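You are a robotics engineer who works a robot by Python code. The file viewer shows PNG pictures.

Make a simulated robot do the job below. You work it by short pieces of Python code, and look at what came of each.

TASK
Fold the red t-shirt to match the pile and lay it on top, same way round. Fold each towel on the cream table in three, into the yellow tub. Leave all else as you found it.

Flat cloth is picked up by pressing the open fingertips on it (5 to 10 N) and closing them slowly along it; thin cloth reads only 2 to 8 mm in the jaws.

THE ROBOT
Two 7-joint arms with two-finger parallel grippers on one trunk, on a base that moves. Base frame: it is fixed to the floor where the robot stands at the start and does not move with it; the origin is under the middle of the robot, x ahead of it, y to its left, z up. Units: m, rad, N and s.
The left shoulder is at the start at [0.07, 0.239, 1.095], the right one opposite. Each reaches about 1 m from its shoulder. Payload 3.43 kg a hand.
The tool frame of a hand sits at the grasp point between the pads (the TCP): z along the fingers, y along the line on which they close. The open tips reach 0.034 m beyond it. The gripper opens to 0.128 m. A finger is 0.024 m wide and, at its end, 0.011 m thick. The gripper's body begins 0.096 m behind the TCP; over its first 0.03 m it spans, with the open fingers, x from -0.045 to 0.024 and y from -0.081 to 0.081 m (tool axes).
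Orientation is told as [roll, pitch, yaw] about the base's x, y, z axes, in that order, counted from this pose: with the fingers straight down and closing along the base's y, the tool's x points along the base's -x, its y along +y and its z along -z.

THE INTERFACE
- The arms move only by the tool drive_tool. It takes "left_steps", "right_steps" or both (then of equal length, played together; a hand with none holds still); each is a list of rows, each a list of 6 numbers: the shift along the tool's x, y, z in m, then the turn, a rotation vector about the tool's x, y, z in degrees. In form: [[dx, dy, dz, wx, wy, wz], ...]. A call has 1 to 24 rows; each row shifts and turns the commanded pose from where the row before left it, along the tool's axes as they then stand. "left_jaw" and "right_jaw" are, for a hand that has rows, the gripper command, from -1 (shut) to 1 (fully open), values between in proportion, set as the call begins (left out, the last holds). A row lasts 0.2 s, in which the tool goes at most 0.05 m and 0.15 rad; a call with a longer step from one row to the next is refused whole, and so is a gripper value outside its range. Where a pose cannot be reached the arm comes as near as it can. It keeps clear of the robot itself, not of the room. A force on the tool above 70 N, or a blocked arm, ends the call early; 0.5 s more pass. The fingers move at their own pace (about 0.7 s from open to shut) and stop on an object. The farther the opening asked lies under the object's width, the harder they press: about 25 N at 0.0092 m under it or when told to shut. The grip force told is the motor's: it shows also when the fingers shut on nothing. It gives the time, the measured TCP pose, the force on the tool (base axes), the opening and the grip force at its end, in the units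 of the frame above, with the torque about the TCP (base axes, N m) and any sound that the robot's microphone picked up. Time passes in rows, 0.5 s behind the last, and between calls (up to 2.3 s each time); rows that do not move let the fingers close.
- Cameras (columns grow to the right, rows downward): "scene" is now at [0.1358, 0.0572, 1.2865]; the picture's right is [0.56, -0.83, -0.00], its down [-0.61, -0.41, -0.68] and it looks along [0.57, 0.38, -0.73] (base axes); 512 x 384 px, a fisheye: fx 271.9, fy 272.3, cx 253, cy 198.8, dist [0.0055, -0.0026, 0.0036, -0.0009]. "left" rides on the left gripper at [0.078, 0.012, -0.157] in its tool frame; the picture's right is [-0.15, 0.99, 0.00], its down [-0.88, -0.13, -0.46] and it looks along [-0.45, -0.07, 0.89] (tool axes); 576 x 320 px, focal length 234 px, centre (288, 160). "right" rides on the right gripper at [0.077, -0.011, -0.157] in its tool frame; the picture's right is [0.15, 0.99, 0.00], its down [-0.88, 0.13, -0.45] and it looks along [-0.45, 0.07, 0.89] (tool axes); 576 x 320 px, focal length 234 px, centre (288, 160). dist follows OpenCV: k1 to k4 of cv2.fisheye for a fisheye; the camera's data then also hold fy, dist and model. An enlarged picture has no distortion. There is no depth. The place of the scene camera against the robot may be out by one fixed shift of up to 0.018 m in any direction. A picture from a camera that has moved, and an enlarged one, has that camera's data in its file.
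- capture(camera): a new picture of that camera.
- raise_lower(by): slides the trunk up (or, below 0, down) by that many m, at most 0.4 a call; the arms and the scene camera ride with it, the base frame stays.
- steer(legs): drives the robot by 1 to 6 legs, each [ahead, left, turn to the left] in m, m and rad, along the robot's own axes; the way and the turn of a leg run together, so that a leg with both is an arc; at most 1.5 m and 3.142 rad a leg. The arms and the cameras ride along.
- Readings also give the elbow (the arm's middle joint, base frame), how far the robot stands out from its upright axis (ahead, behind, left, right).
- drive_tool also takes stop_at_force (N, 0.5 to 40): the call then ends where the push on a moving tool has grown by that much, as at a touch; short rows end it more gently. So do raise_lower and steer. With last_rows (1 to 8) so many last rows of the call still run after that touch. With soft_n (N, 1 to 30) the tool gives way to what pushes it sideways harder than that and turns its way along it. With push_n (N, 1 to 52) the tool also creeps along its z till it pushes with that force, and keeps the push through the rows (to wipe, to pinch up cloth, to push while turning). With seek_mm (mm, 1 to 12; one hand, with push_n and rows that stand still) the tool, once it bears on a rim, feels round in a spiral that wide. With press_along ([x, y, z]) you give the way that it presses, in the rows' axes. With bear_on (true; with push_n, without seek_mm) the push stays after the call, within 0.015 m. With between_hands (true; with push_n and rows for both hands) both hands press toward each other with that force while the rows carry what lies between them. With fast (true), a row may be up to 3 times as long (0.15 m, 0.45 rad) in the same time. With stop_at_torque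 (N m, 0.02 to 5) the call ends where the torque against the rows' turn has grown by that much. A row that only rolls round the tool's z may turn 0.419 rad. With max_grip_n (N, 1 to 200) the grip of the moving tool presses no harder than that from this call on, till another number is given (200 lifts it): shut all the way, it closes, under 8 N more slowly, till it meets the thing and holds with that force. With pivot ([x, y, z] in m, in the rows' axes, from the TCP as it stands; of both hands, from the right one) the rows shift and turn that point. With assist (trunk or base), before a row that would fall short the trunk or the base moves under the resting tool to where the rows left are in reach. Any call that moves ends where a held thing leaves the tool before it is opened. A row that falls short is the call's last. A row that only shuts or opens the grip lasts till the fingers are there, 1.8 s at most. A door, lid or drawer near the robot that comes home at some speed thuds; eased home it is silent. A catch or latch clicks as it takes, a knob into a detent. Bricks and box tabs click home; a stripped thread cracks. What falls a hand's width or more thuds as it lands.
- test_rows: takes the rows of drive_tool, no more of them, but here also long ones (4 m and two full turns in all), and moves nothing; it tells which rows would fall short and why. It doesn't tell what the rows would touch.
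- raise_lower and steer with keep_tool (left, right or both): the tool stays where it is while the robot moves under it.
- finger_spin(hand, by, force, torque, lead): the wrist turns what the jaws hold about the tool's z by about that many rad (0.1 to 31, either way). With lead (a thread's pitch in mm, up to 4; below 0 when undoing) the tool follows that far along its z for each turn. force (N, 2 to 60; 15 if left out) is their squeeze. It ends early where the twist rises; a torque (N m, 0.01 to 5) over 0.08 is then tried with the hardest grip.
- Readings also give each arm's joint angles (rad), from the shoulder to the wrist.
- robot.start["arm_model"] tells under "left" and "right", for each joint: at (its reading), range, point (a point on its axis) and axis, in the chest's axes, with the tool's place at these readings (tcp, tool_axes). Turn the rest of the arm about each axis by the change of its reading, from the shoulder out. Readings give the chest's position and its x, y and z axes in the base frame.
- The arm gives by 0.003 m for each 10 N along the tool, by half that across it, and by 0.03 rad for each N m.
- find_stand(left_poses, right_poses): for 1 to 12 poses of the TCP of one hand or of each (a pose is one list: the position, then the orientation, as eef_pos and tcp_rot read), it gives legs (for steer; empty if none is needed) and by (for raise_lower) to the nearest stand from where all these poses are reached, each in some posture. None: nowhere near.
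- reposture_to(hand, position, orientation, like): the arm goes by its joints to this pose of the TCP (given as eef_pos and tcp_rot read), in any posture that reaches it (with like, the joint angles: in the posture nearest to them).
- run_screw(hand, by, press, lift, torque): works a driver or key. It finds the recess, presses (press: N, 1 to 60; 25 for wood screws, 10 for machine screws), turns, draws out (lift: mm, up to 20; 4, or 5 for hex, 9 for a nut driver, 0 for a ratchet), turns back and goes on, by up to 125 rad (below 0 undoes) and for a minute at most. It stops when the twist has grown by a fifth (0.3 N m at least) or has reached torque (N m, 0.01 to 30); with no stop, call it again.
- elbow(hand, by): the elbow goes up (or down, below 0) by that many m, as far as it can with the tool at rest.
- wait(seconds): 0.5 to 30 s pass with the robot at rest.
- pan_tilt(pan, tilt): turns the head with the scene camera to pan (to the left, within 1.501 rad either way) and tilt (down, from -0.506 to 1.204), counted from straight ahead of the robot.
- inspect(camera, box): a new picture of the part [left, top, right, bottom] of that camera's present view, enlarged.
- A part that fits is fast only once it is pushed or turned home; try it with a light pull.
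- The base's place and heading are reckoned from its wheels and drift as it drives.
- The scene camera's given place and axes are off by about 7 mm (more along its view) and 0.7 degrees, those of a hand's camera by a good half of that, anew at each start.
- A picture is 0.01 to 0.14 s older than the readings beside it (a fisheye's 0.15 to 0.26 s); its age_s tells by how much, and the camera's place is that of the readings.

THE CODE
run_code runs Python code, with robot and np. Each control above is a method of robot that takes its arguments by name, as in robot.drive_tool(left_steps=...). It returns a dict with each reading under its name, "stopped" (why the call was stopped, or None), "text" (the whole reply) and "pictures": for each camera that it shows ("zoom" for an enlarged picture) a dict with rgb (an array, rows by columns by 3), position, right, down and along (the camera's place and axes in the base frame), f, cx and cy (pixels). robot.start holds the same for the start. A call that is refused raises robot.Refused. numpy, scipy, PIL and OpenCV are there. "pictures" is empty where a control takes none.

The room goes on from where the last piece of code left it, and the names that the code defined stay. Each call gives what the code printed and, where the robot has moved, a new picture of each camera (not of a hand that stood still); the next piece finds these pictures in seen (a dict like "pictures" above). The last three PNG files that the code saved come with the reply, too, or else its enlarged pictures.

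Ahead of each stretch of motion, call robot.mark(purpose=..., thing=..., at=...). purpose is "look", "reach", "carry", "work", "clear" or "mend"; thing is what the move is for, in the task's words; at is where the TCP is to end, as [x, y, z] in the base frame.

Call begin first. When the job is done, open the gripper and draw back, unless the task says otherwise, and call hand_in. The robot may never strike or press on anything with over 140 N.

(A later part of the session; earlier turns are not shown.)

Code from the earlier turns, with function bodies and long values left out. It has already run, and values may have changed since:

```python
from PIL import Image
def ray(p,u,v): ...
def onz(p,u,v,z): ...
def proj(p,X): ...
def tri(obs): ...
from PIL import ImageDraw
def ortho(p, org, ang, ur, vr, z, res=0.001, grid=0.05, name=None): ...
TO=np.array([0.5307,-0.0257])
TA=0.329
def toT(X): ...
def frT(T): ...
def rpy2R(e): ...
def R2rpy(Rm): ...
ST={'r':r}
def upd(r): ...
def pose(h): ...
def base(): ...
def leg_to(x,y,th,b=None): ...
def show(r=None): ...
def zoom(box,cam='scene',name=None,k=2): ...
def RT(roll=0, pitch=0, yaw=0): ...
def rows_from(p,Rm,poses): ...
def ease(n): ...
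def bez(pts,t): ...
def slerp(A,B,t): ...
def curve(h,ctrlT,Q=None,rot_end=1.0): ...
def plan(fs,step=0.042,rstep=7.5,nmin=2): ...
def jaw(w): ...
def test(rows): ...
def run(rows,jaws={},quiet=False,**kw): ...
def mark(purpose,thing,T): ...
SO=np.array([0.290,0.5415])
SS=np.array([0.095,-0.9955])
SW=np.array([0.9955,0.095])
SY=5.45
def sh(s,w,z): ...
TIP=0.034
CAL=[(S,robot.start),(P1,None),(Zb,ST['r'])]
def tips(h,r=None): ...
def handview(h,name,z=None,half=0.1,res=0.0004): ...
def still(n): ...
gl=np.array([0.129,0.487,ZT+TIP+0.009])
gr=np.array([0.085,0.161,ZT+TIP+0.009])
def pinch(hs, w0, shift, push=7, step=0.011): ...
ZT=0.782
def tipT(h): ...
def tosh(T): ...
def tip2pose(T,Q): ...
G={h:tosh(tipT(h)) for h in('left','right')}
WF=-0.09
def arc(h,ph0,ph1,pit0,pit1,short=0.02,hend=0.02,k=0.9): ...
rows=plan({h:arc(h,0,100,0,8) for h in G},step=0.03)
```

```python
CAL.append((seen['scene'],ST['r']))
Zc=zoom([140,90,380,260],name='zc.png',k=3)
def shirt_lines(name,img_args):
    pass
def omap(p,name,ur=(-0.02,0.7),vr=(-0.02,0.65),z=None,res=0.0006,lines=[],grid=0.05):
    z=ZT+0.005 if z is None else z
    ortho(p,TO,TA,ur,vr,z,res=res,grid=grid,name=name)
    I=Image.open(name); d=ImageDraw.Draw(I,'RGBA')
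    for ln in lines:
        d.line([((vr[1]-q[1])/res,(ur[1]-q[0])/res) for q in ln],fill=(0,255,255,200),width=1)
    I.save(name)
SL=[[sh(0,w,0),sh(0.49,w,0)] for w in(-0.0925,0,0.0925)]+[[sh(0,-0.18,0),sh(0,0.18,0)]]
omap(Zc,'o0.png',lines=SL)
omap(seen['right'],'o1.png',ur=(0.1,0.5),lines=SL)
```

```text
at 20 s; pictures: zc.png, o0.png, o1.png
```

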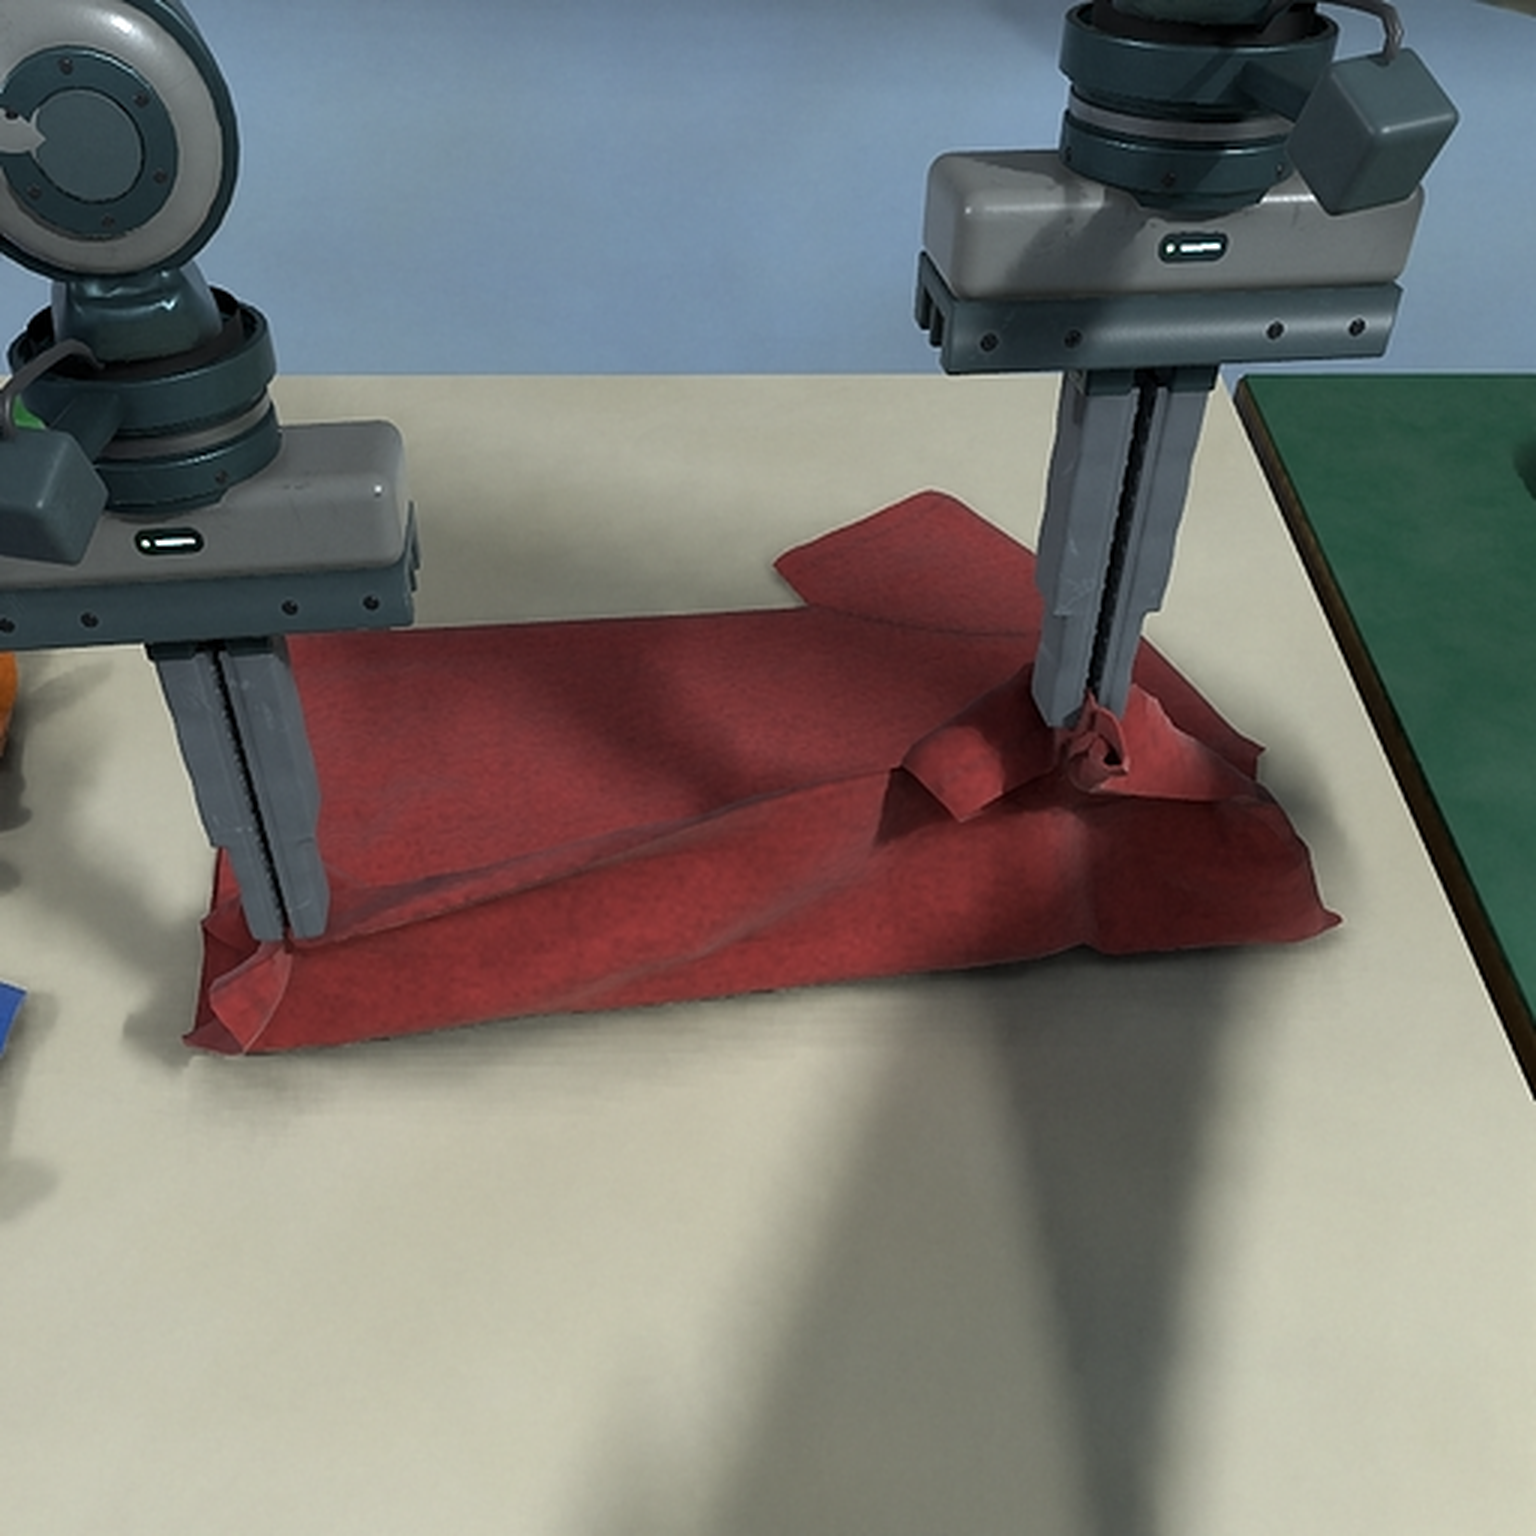

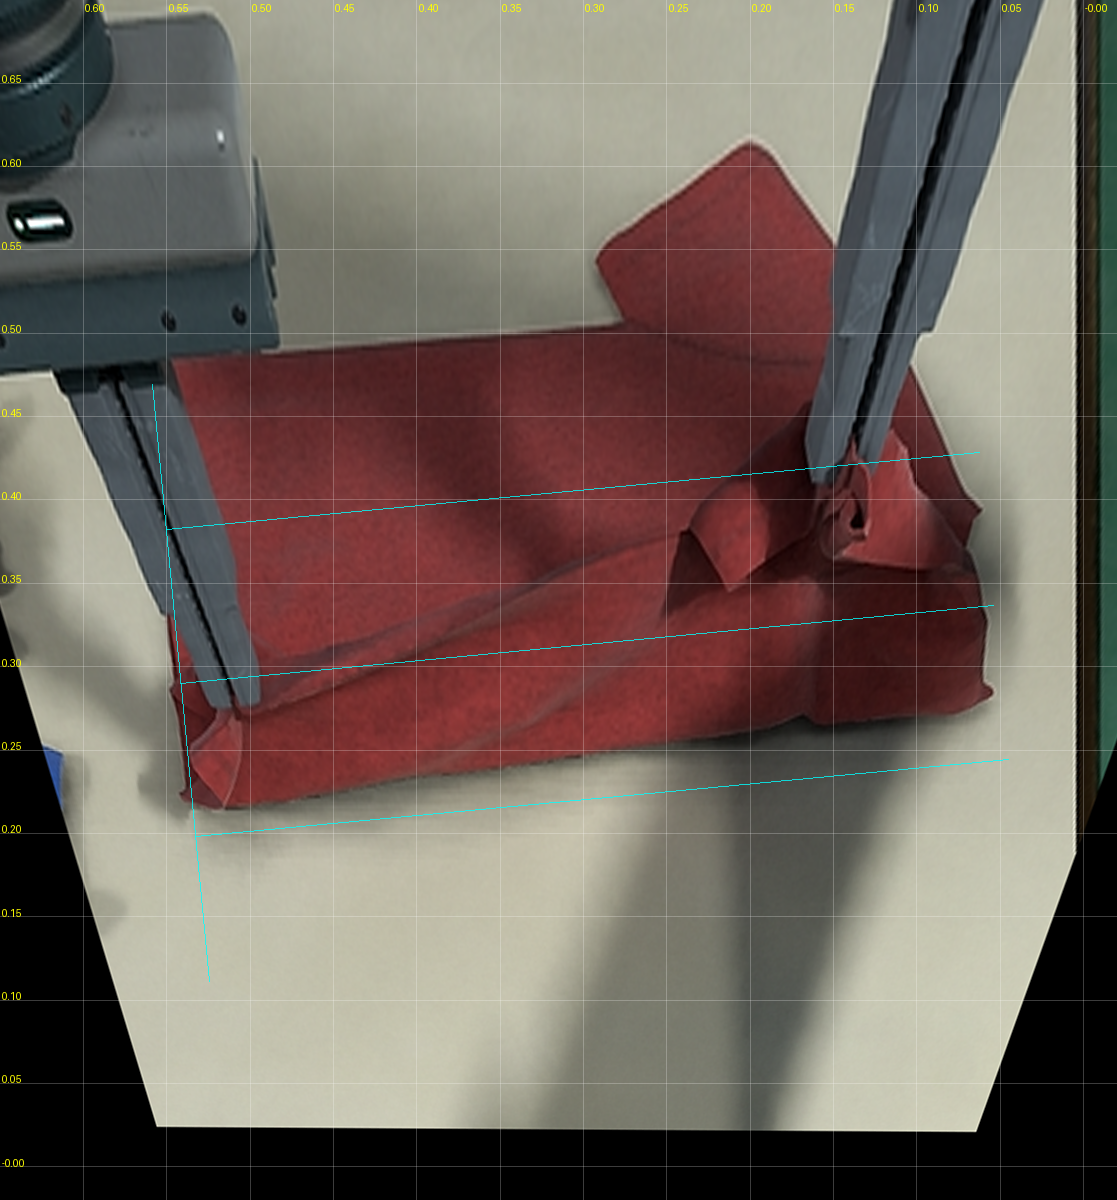

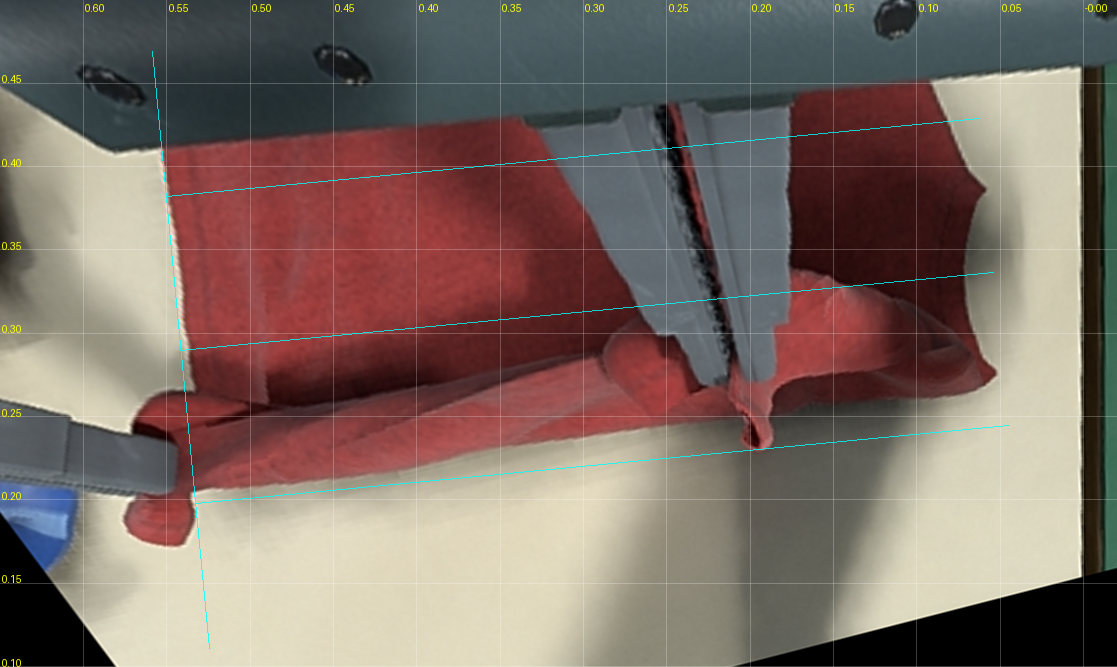

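```python
def blend(h,f):
    # start the path f from where the hand now is, fading the difference out
    p,Q=pose(h); p0,Q0=f(0); dp=p-p0
    return lambda t:(f(t)[0]+dp*(1-t),f(t)[1])
rows=plan({h:blend(h,arc(h,100,180,8,16,short=0.032,hend=0.016,k=0.8)) for h in G},step=0.028)
test(rows)
mark("work","the red t-shirt",sh(0.055,-0.045,0.835))
r=run(rows)
Zc=zoom([140,90,380,260],name='zc.png',k=3)
omap(Zc,'o0.png',lines=SL)
```

```text
every row is in reach
t 22.7 stopped None base [-0.3062  0.3279] -0.005 chest z 1.0947 out [0.79, 0.3, 0.51, 0.43]
  left T [0.2598 0.4828 0.8327] rpy [-0.1 16.2  5.3] F [0.7, -0.2, 1.1] w 0.0025 g 25.3 elb [0.1442 0.7556 1.174 ] q [1.815, 0.527, -2.033, 1.693, 2.016, -1.33, 1.105]
  right T [0.3595 0.2036 0.8328] rpy [-0.2 15.9  5.7] F [-0.3, 0.0, 0.3] w 0.0037 g 7.7 elb [ 0.1774 -0.026   1.076 ] q [1.527, 0.342, -1.578, 1.22, 1.728, -1.733, 0.787]
  >> left joints allow a turn about the tool's z of: [4.189, -2.094]
  >> right joints allow a turn about the tool's z of: [2.269, -3.665]
at 23 s; pictures: scene, right, left, zc.png, o0.png
```

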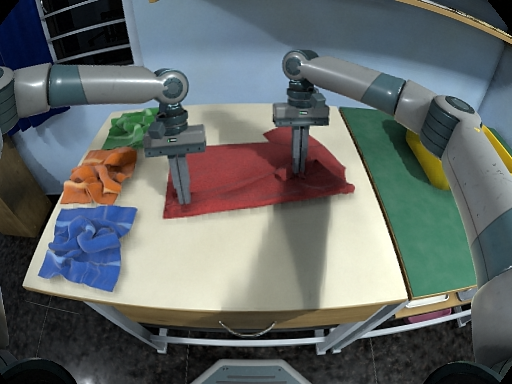

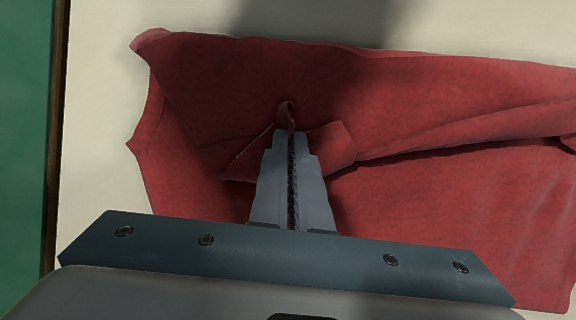

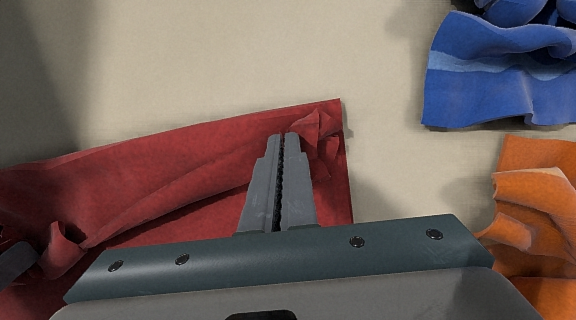

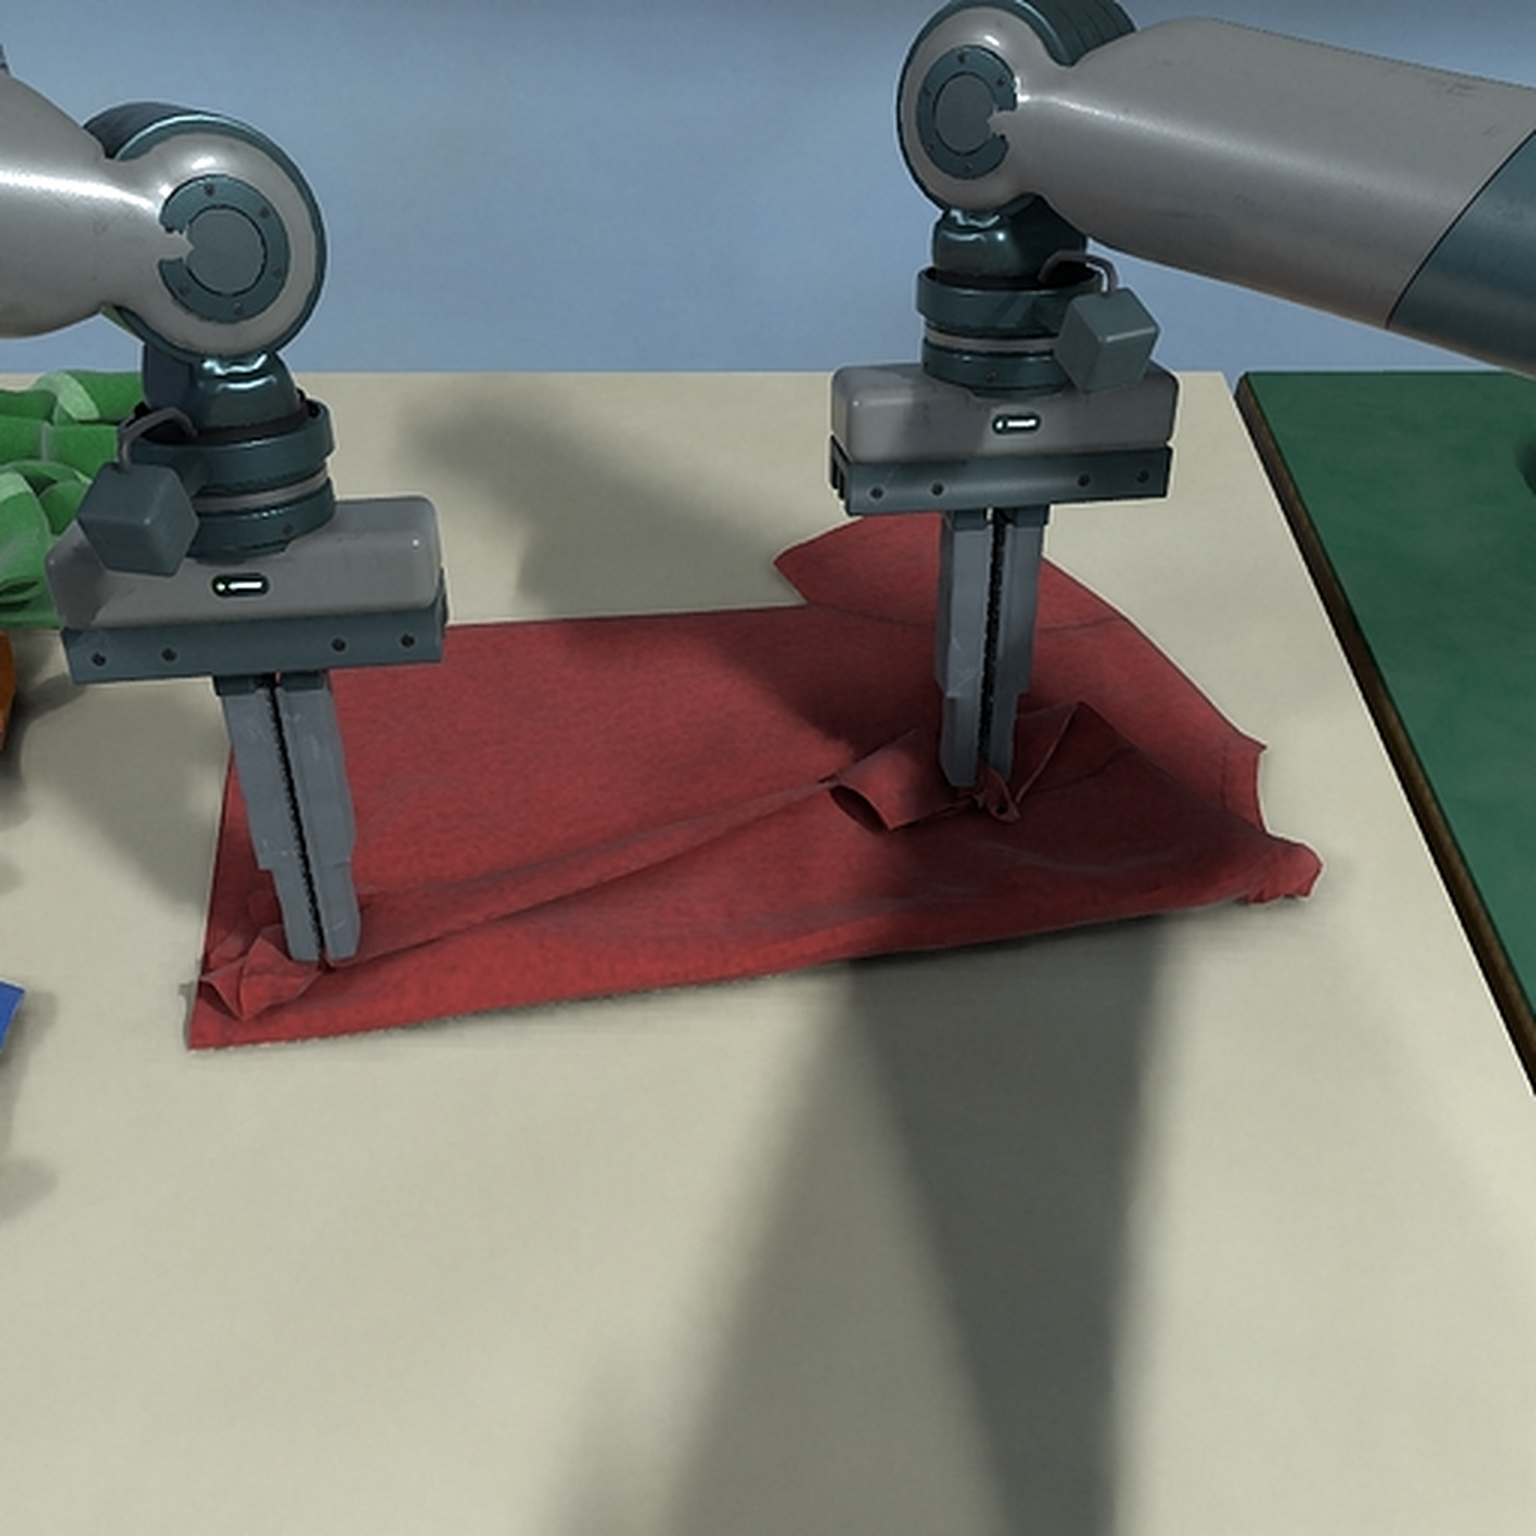

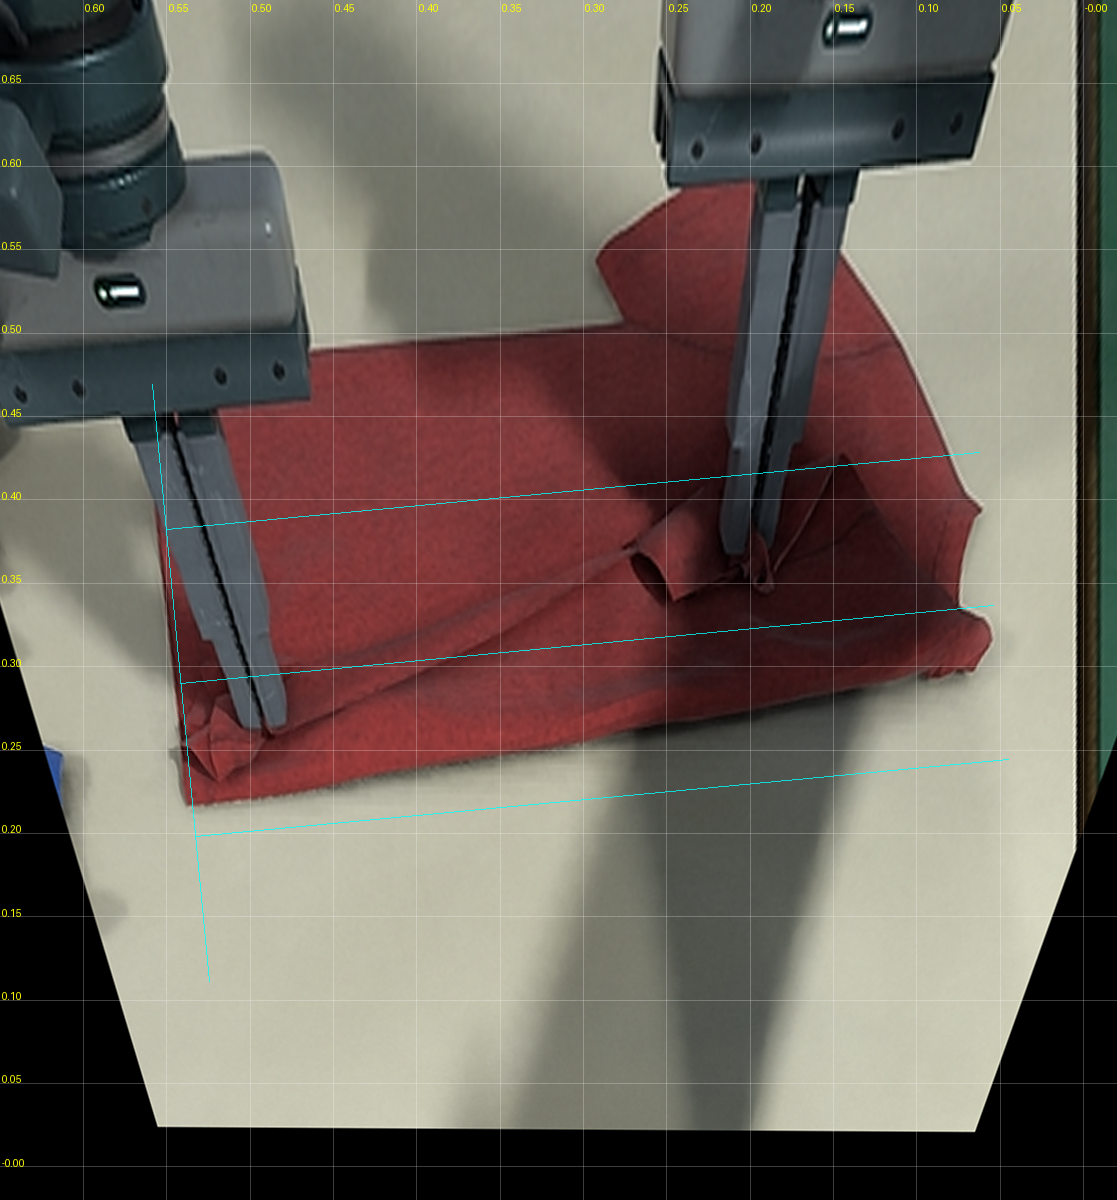

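```python
def tipcurve(h,ctrl,Q=None,rot_end=1.0):
    p,Rm=pose(h); pts=[tipT(h)]+[np.array(c,float) for c in ctrl]; Q=Rm if Q is None else Q
    return lambda t:tip2pose(bez(pts,t),slerp(Rm,Q,min(1,t/rot_end)))
def chain(h,segs):
    # segs: list of (ctrl points, Q); gives a list of path functions joined end to end
    fs=[]; T=tipT(h); Rm=pose(h)[1]
    for ctrl,Q in segs:
        pts=[T]+[np.array(c,float) for c in ctrl]; Q=Rm if Q is None else Q
        fs.append((lambda pts,A,B:(lambda t:tip2pose(bez(pts,t),slerp(A,B,t))))(pts,Rm,Q)); T=pts[-1]; Rm=Q
    return fs
def planc(ch,step=0.042,rstep=7.5,nmin=2):
    cur={h:pose(h) for h in ch}; out={h:[] for h in ch}
    for i in range(len(next(iter(ch.values())))):
        st=step[i] if isinstance(step,(list,tuple)) else step
        for n in range(nmin,200):
            ts=ease(n); rows={h:rows_from(*cur[h],[ch[h][i](t) for t in ts]) for h in ch}
            if all(np.linalg.norm(x[:3])<=st and np.linalg.norm(x[3:])<=rstep for rr in rows.values() for x in rr): break
        for h in ch: out[h]+=rows[h]; cur[h]=ch[h][i](1)
    return out
ch={'left':chain('left',[([sh(0.056,-0.06,ZT+0.06),sh(0.057,-0.095,ZT+0.07),sh(0.058,-0.122,ZT+0.05)],RT(0,16,SY)),([sh(0.058,-0.10,ZT+0.045),sh(0.058,-0.072,ZT+0.02)],RT(0,28,SY))]),
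    'right':chain('right',[([sh(0.345,0.0,ZT+0.10),sh(0.35,-0.08,ZT+0.15),sh(0.354,-0.135,ZT+0.10)],RT(0,16,SY)),([sh(0.354,-0.085,ZT+0.085),sh(0.354,-0.045,ZT+0.022)],RT(0,28,SY))])}
rows=planc(ch,step=[0.03,0.025]); print(len(rows['left'])); t=test(rows)
```

```text
17
every row is in reach
at 23 s; pictures: scene
```

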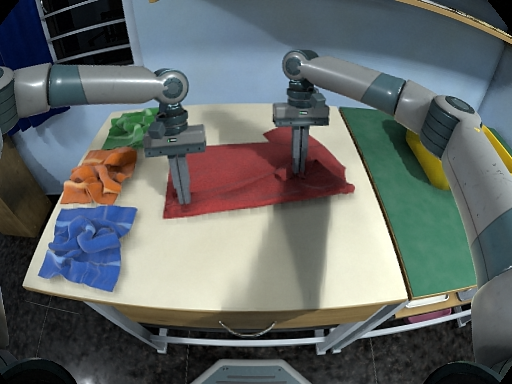

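```python
rows=planc({h:ch[h][:1] for h in ch},step=0.03)
mark("mend","the red t-shirt",sh(0.058,-0.115,0.865))
r=run(rows)
Zc=zoom([140,90,380,260],name='zc.png',k=3)
omap(Zc,'o0.png',lines=SL)
```

```text
t 25.2 stopped None base [-0.3062  0.3279] -0.005 chest z 1.095 out [0.63, 0.3, 0.53, 0.52]
  left T [0.1834 0.4731 0.8641] rpy [-0.1 16.1  5.3] F [0.3, -0.1, -0.5] w 0.0025 g 24.8 elb [0.126  0.7766 1.203 ] q [1.901, 0.583, -2.025, 1.962, 2.018, -1.286, 1.299]
  right T [0.1989 0.1782 0.9153] rpy [-0.1 16.1  5.2] F [0.3, -0.2, 0.1] w 0.0037 g 7.6 elb [ 0.1327 -0.1292  1.132 ] q [1.669, 0.602, -1.567, 1.888, 1.923, -1.703, 1.215]
  >> left joints allow a turn about the tool's z of: [4.363, -1.92]
  >> right joints allow a turn about the tool's z of: [2.269, -4.189]
at 25 s; pictures: scene, right, left, zc.png, o0.png
```

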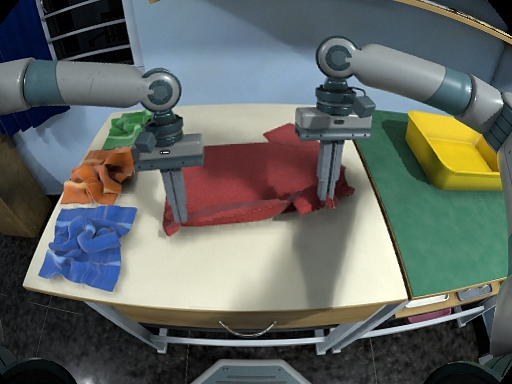

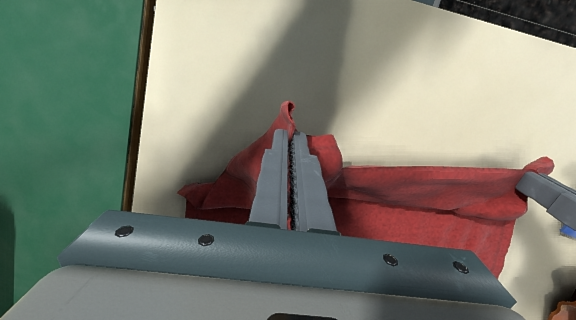

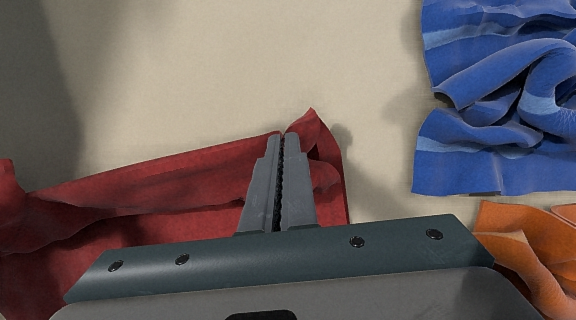

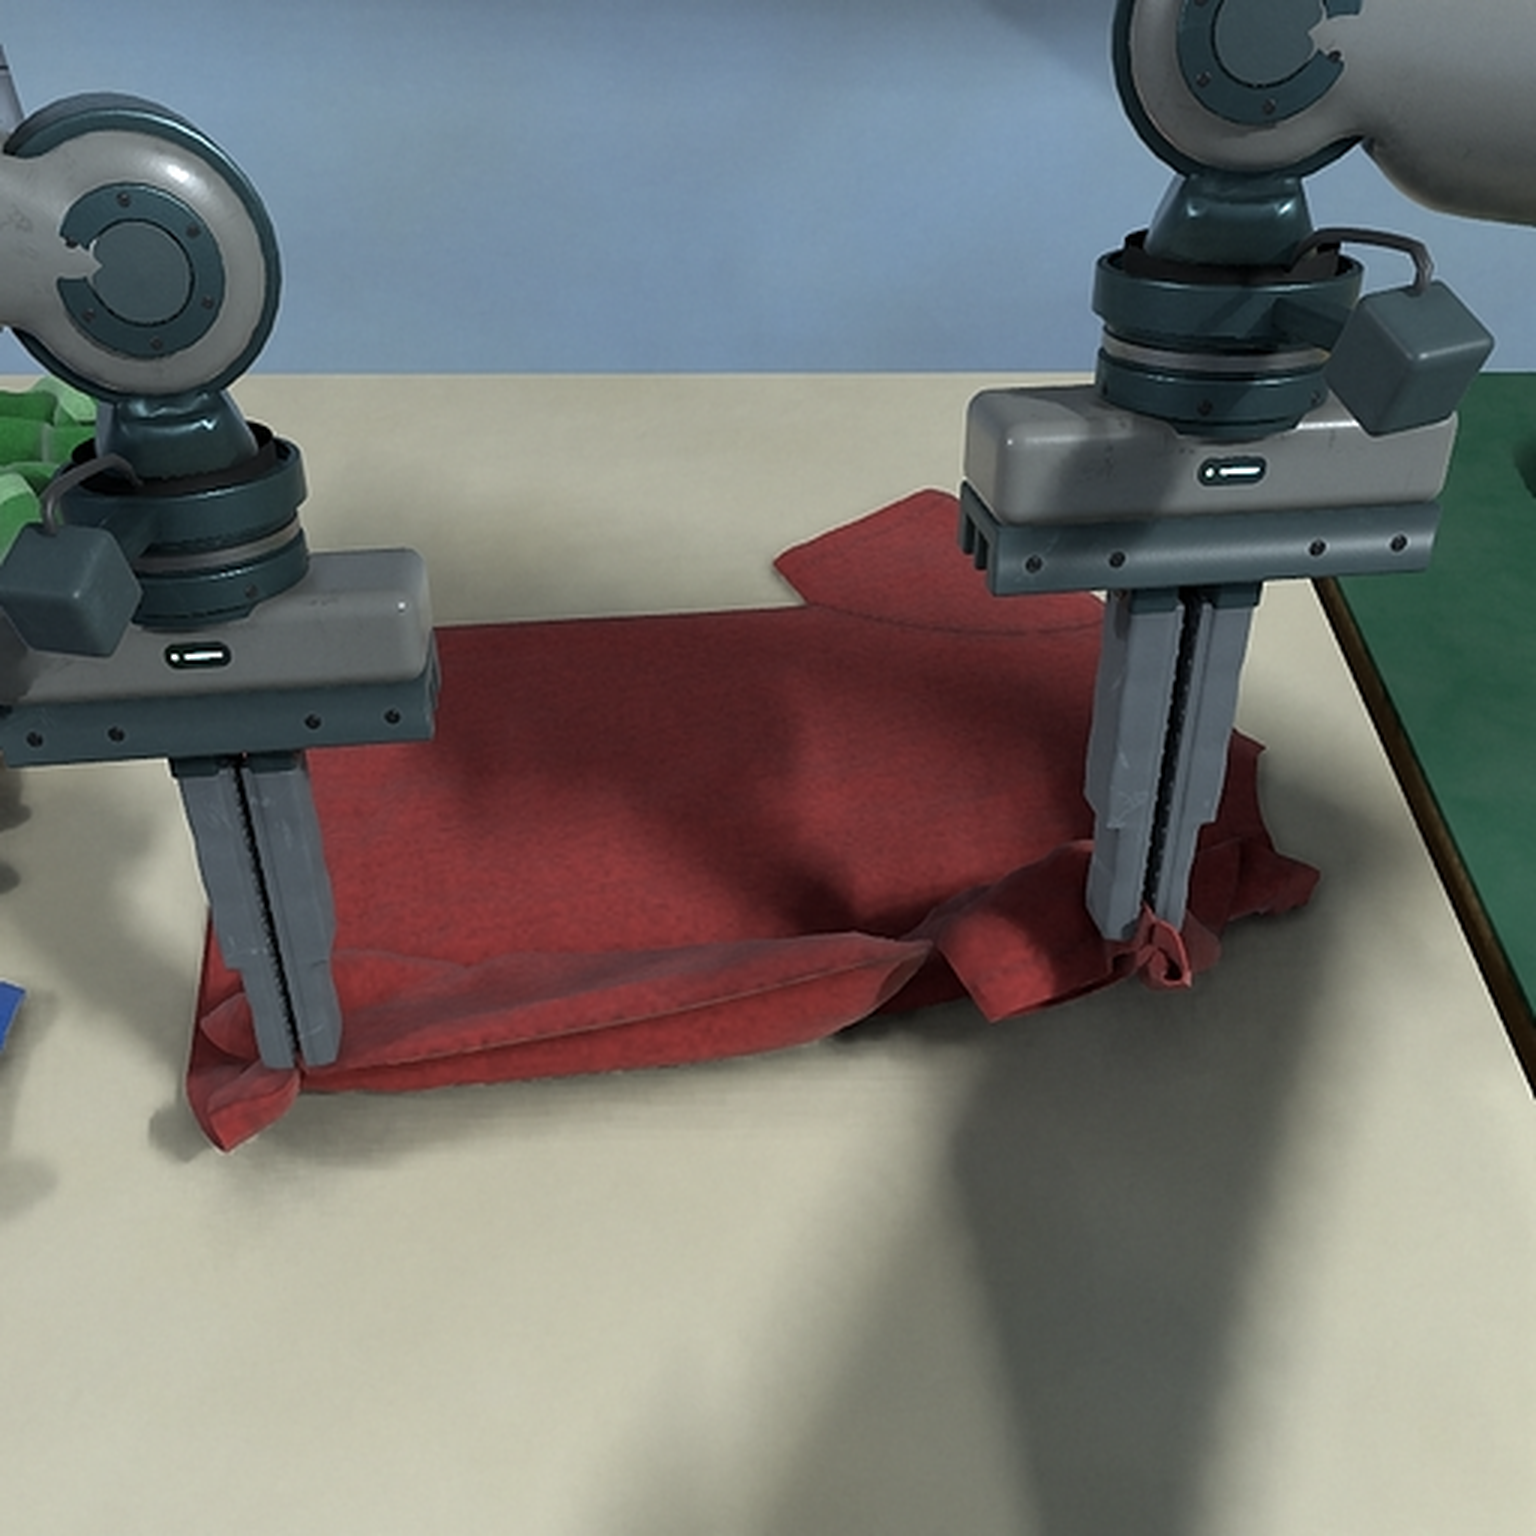

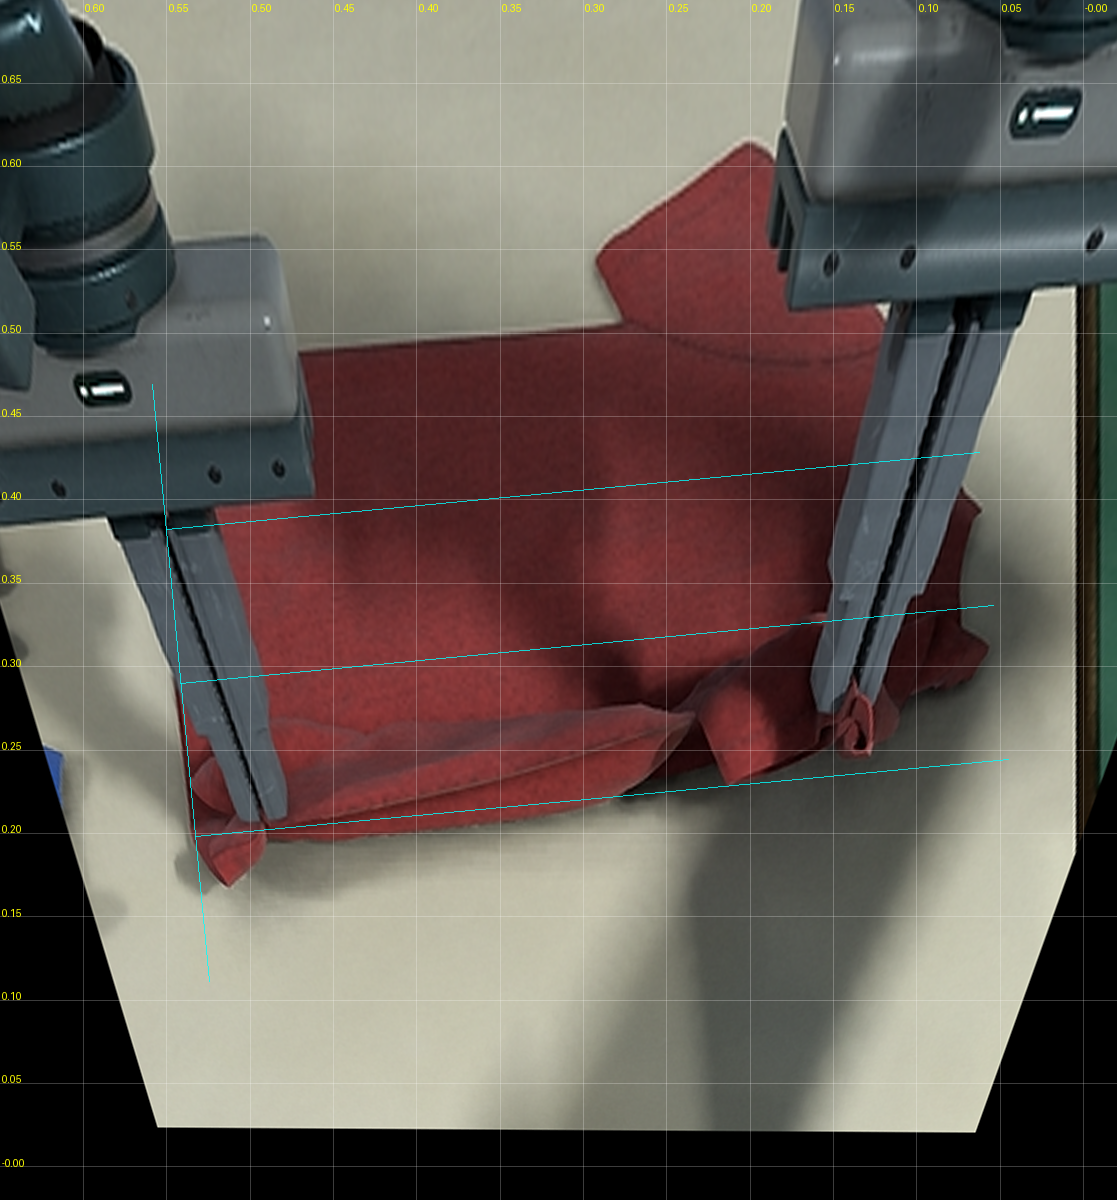

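```python
D=0.06
ch={'left':chain('left',[([sh(0.056,-0.16,ZT+0.035),sh(0.055,-0.18,ZT+0.015),sh(0.055,-0.166-D,ZT+0.008)],RT(0,0,SY))]),
    'right':chain('right',[([sh(0.35,-0.20,ZT+0.08),sh(0.345,-0.25,ZT+0.02),sh(0.343,-0.24-D,ZT+0.008)],RT(0,0,SY))])}
rows=planc(ch,step=0.022); print(len(rows['left'])); t=test(rows)
mark("mend","the red t-shirt",sh(0.055,-0.166-D,ZT+0.042))
r=run(rows)
Zc=zoom([130,100,390,320],name='zc.png',k=3)
omap(Zc,'o0.png',ur=(-0.05,0.65),lines=SL)
```

```text
13
right hand would fall short: row 11, 12, 13 (row 11: joint 4 at its end (1 is at the shoulder); short by 0.012 m and 0.017 rad; the last pose is in reach with the trunk moved by 0.15 m; with assist the robot looks for a place from which the rows are in reach)
t 28.4 stopped None base [-0.3062  0.3279] -0.005 chest z 1.095 out [0.5, 0.3, 0.52, 0.56]
  left T [0.0849 0.4667 0.827 ] rpy [-0.1  1.8  5.6] F [0.5, 0.4, 0.2] w 0.0025 g 24.9 elb [0.1266 0.7691 1.213 ] q [1.932, 0.559, -2.112, 2.431, 1.546, -1.108, 1.89]
  right T [0.0523 0.173  0.8334] rpy [0.3 3.3 5.3] F [0.5, 0.3, 0.0] w 0.0037 g 7.6 elb [ 0.1135 -0.1606  1.091 ] q [1.566, 0.689, -1.66, 2.515, 1.545, -1.506, 1.728]
  >> right hand out of reach, approached as far as the arm can: row 11 (row 11: joint 4 at its end (1 is at the shoulder); short by 0.012 m and 0.017 rad)
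  >> left joints allow a turn about the tool's z of: [4.887, -1.047]
  >> right joints allow a turn about the tool's z of: [1.222, -4.712]
at 28 s; pictures: scene, right, left, zc.png, o0.png
```

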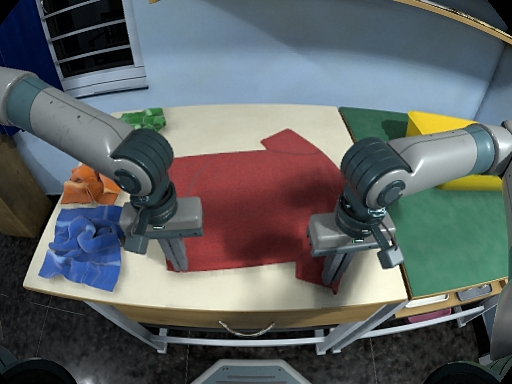

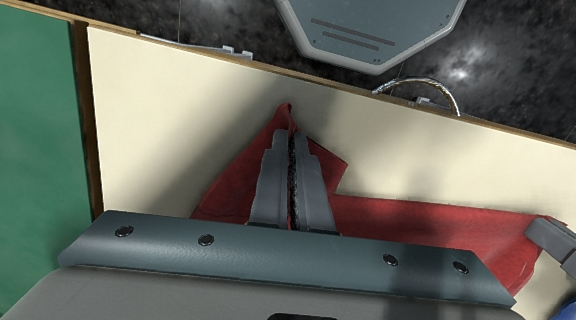

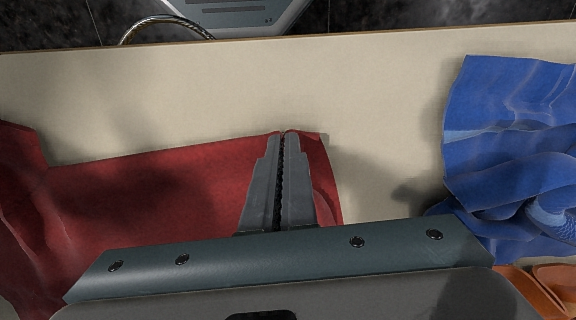

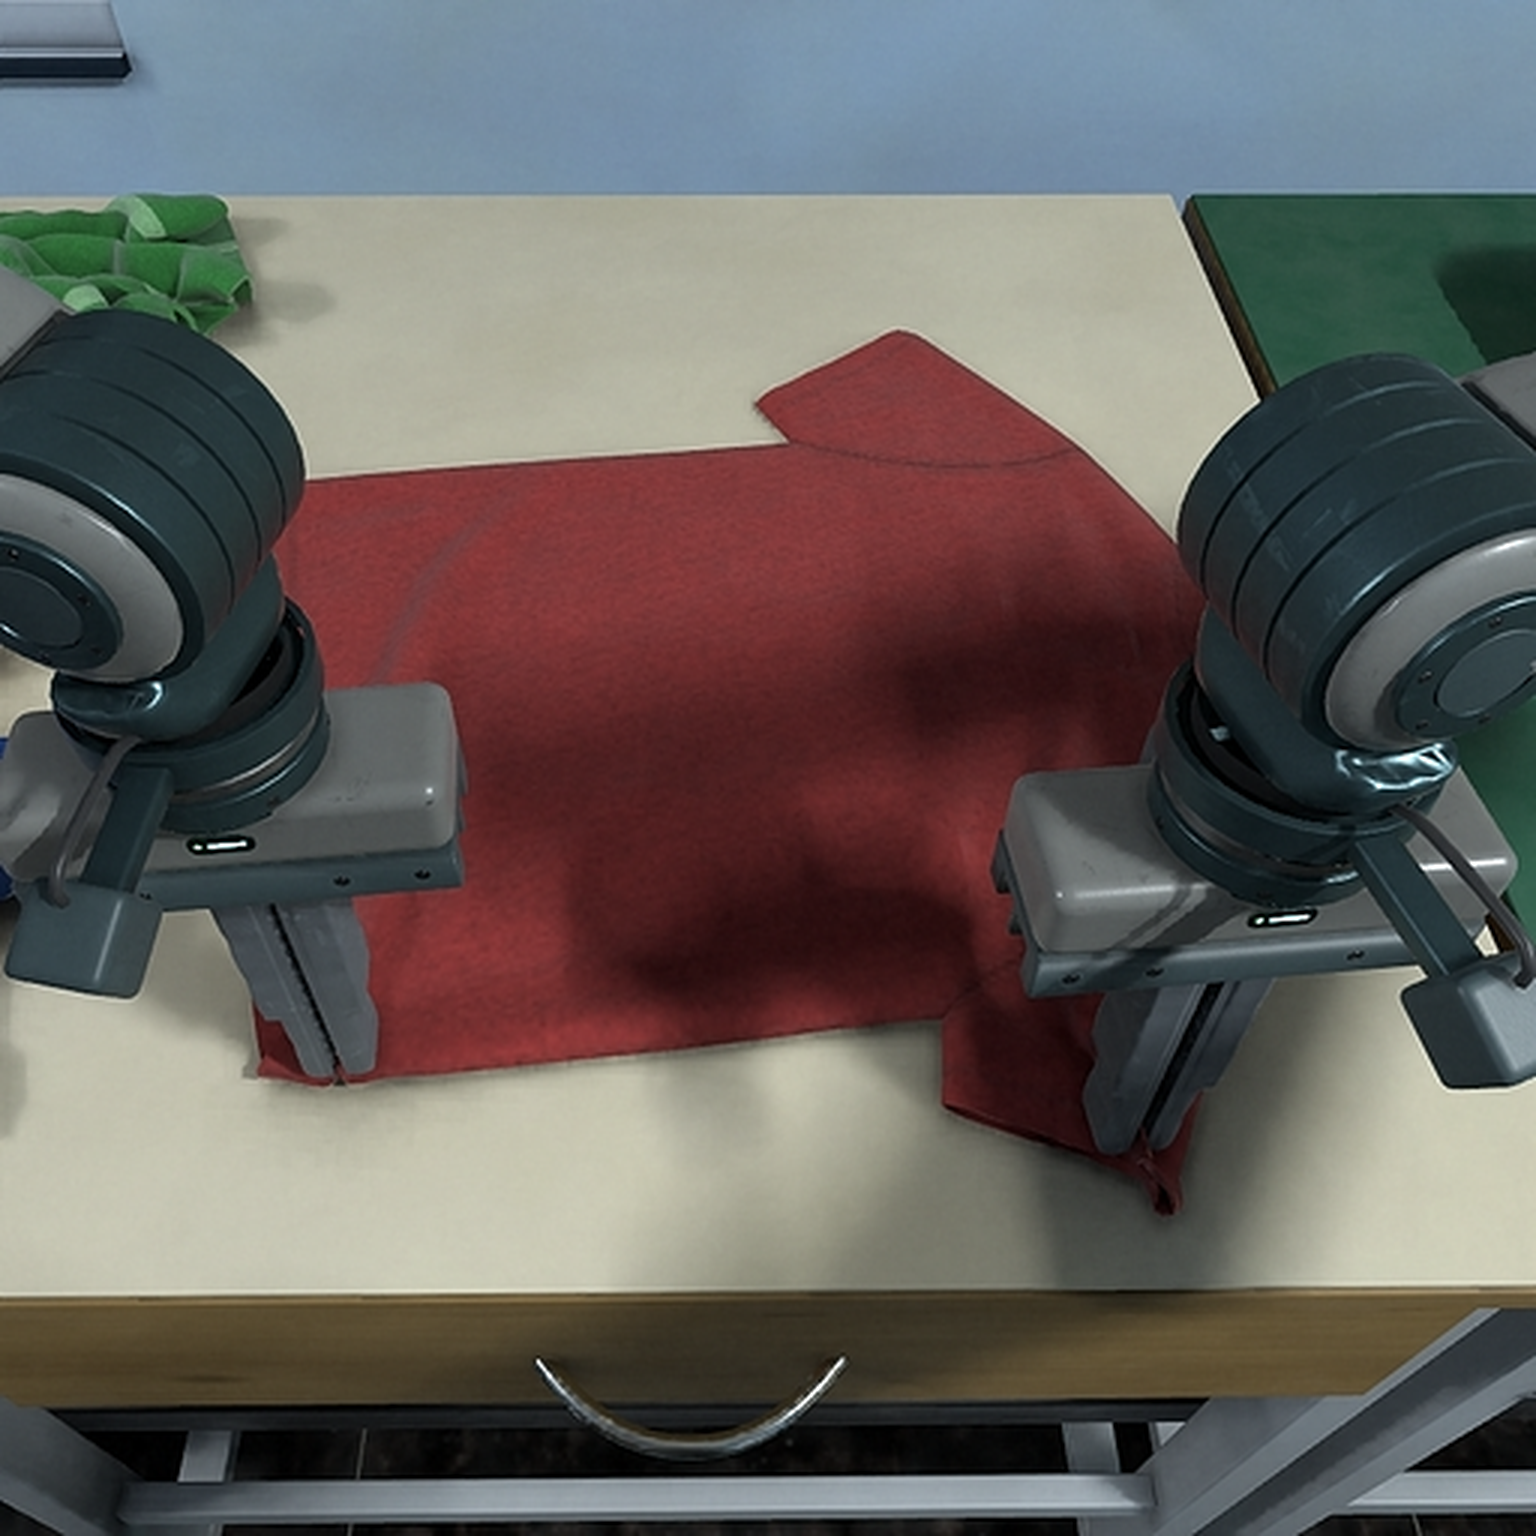

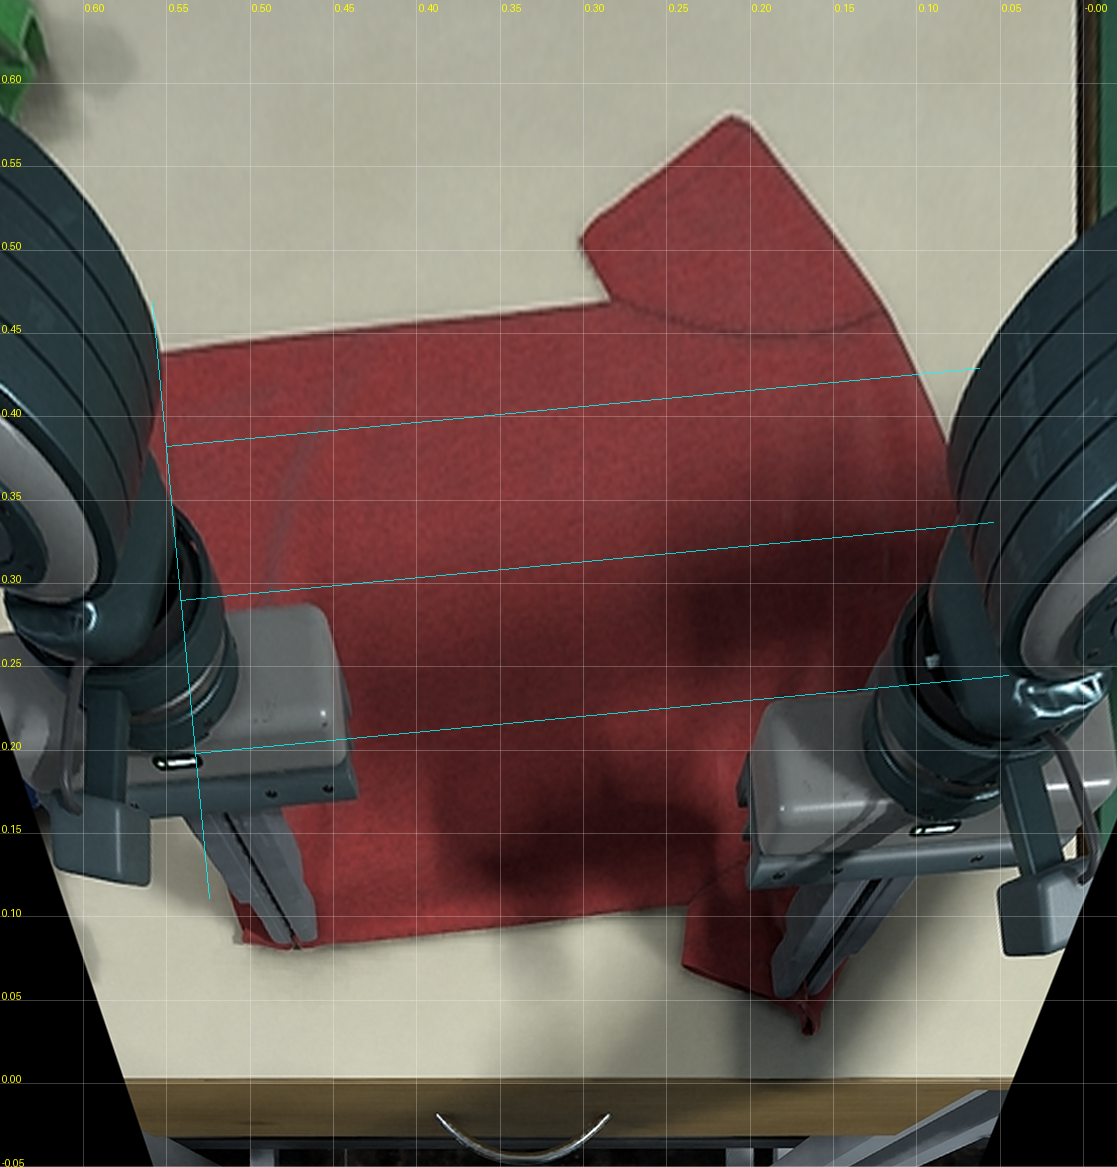

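```python
def ok(rows):
    t=robot.test_rows(**{h+'_steps':v[:24] for h,v in rows.items()})['text']
    if 'every row is in reach' not in t: print('TEST:',t); return False
    return True
def down_to(hs,z):
    return plan({h:tipcurve(h,[list(tipT(h)[:2])+[z]]) for h in hs},step=0.02,nmin=1)
mark("clear","the red t-shirt",toT(pose('left')[0])+[0,0.016,-0.009])
r=run(down_to(['left','right'],ZT+0.004),quiet=True)
def unpinch(hs,w1,shift,push=2,n=2):
    w=0.006
    for i in range(n):
        wn=w1*(i+1)/n; dw=wn-w
        r=run({h:[[0,shift[h]*dw/2,0,0,0,0]]+still(1) for h in hs},{h:wn for h in hs},quiet=True,push_n=push); w=wn
    show(r); return r
r=unpinch(['left','right'],0.04,{'left':1,'right':-1})
```

```text
t 30.9 stopped None base [-0.3062  0.3279] -0.005 chest z 1.095 out [0.49, 0.3, 0.54, 0.58]
  left T [0.0829 0.4837 0.8194] rpy [-0.1  1.9  5.4] F [0.2, -0.7, 0.2] w 0.0397 g 0.0 elb [0.1191 0.7874 1.205 ] q [1.922, 0.607, -2.136, 2.447, 1.515, -1.112, 1.864]
  right T [0.0539 0.1568 0.8191] rpy [-0.1  3.   5.3] F [-0.1, 0.5, 0.3] w 0.0397 g 0.0 elb [ 0.1017 -0.1766  1.081 ] q [1.538, 0.737, -1.684, 2.519, 1.494, -1.508, 1.688]
  >> left joints allow a turn about the tool's z of: [4.887, -1.047]
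  >> right joints allow a turn about the tool's z of: [1.222, -4.712]
at 31 s; pictures: scene, right, left
```

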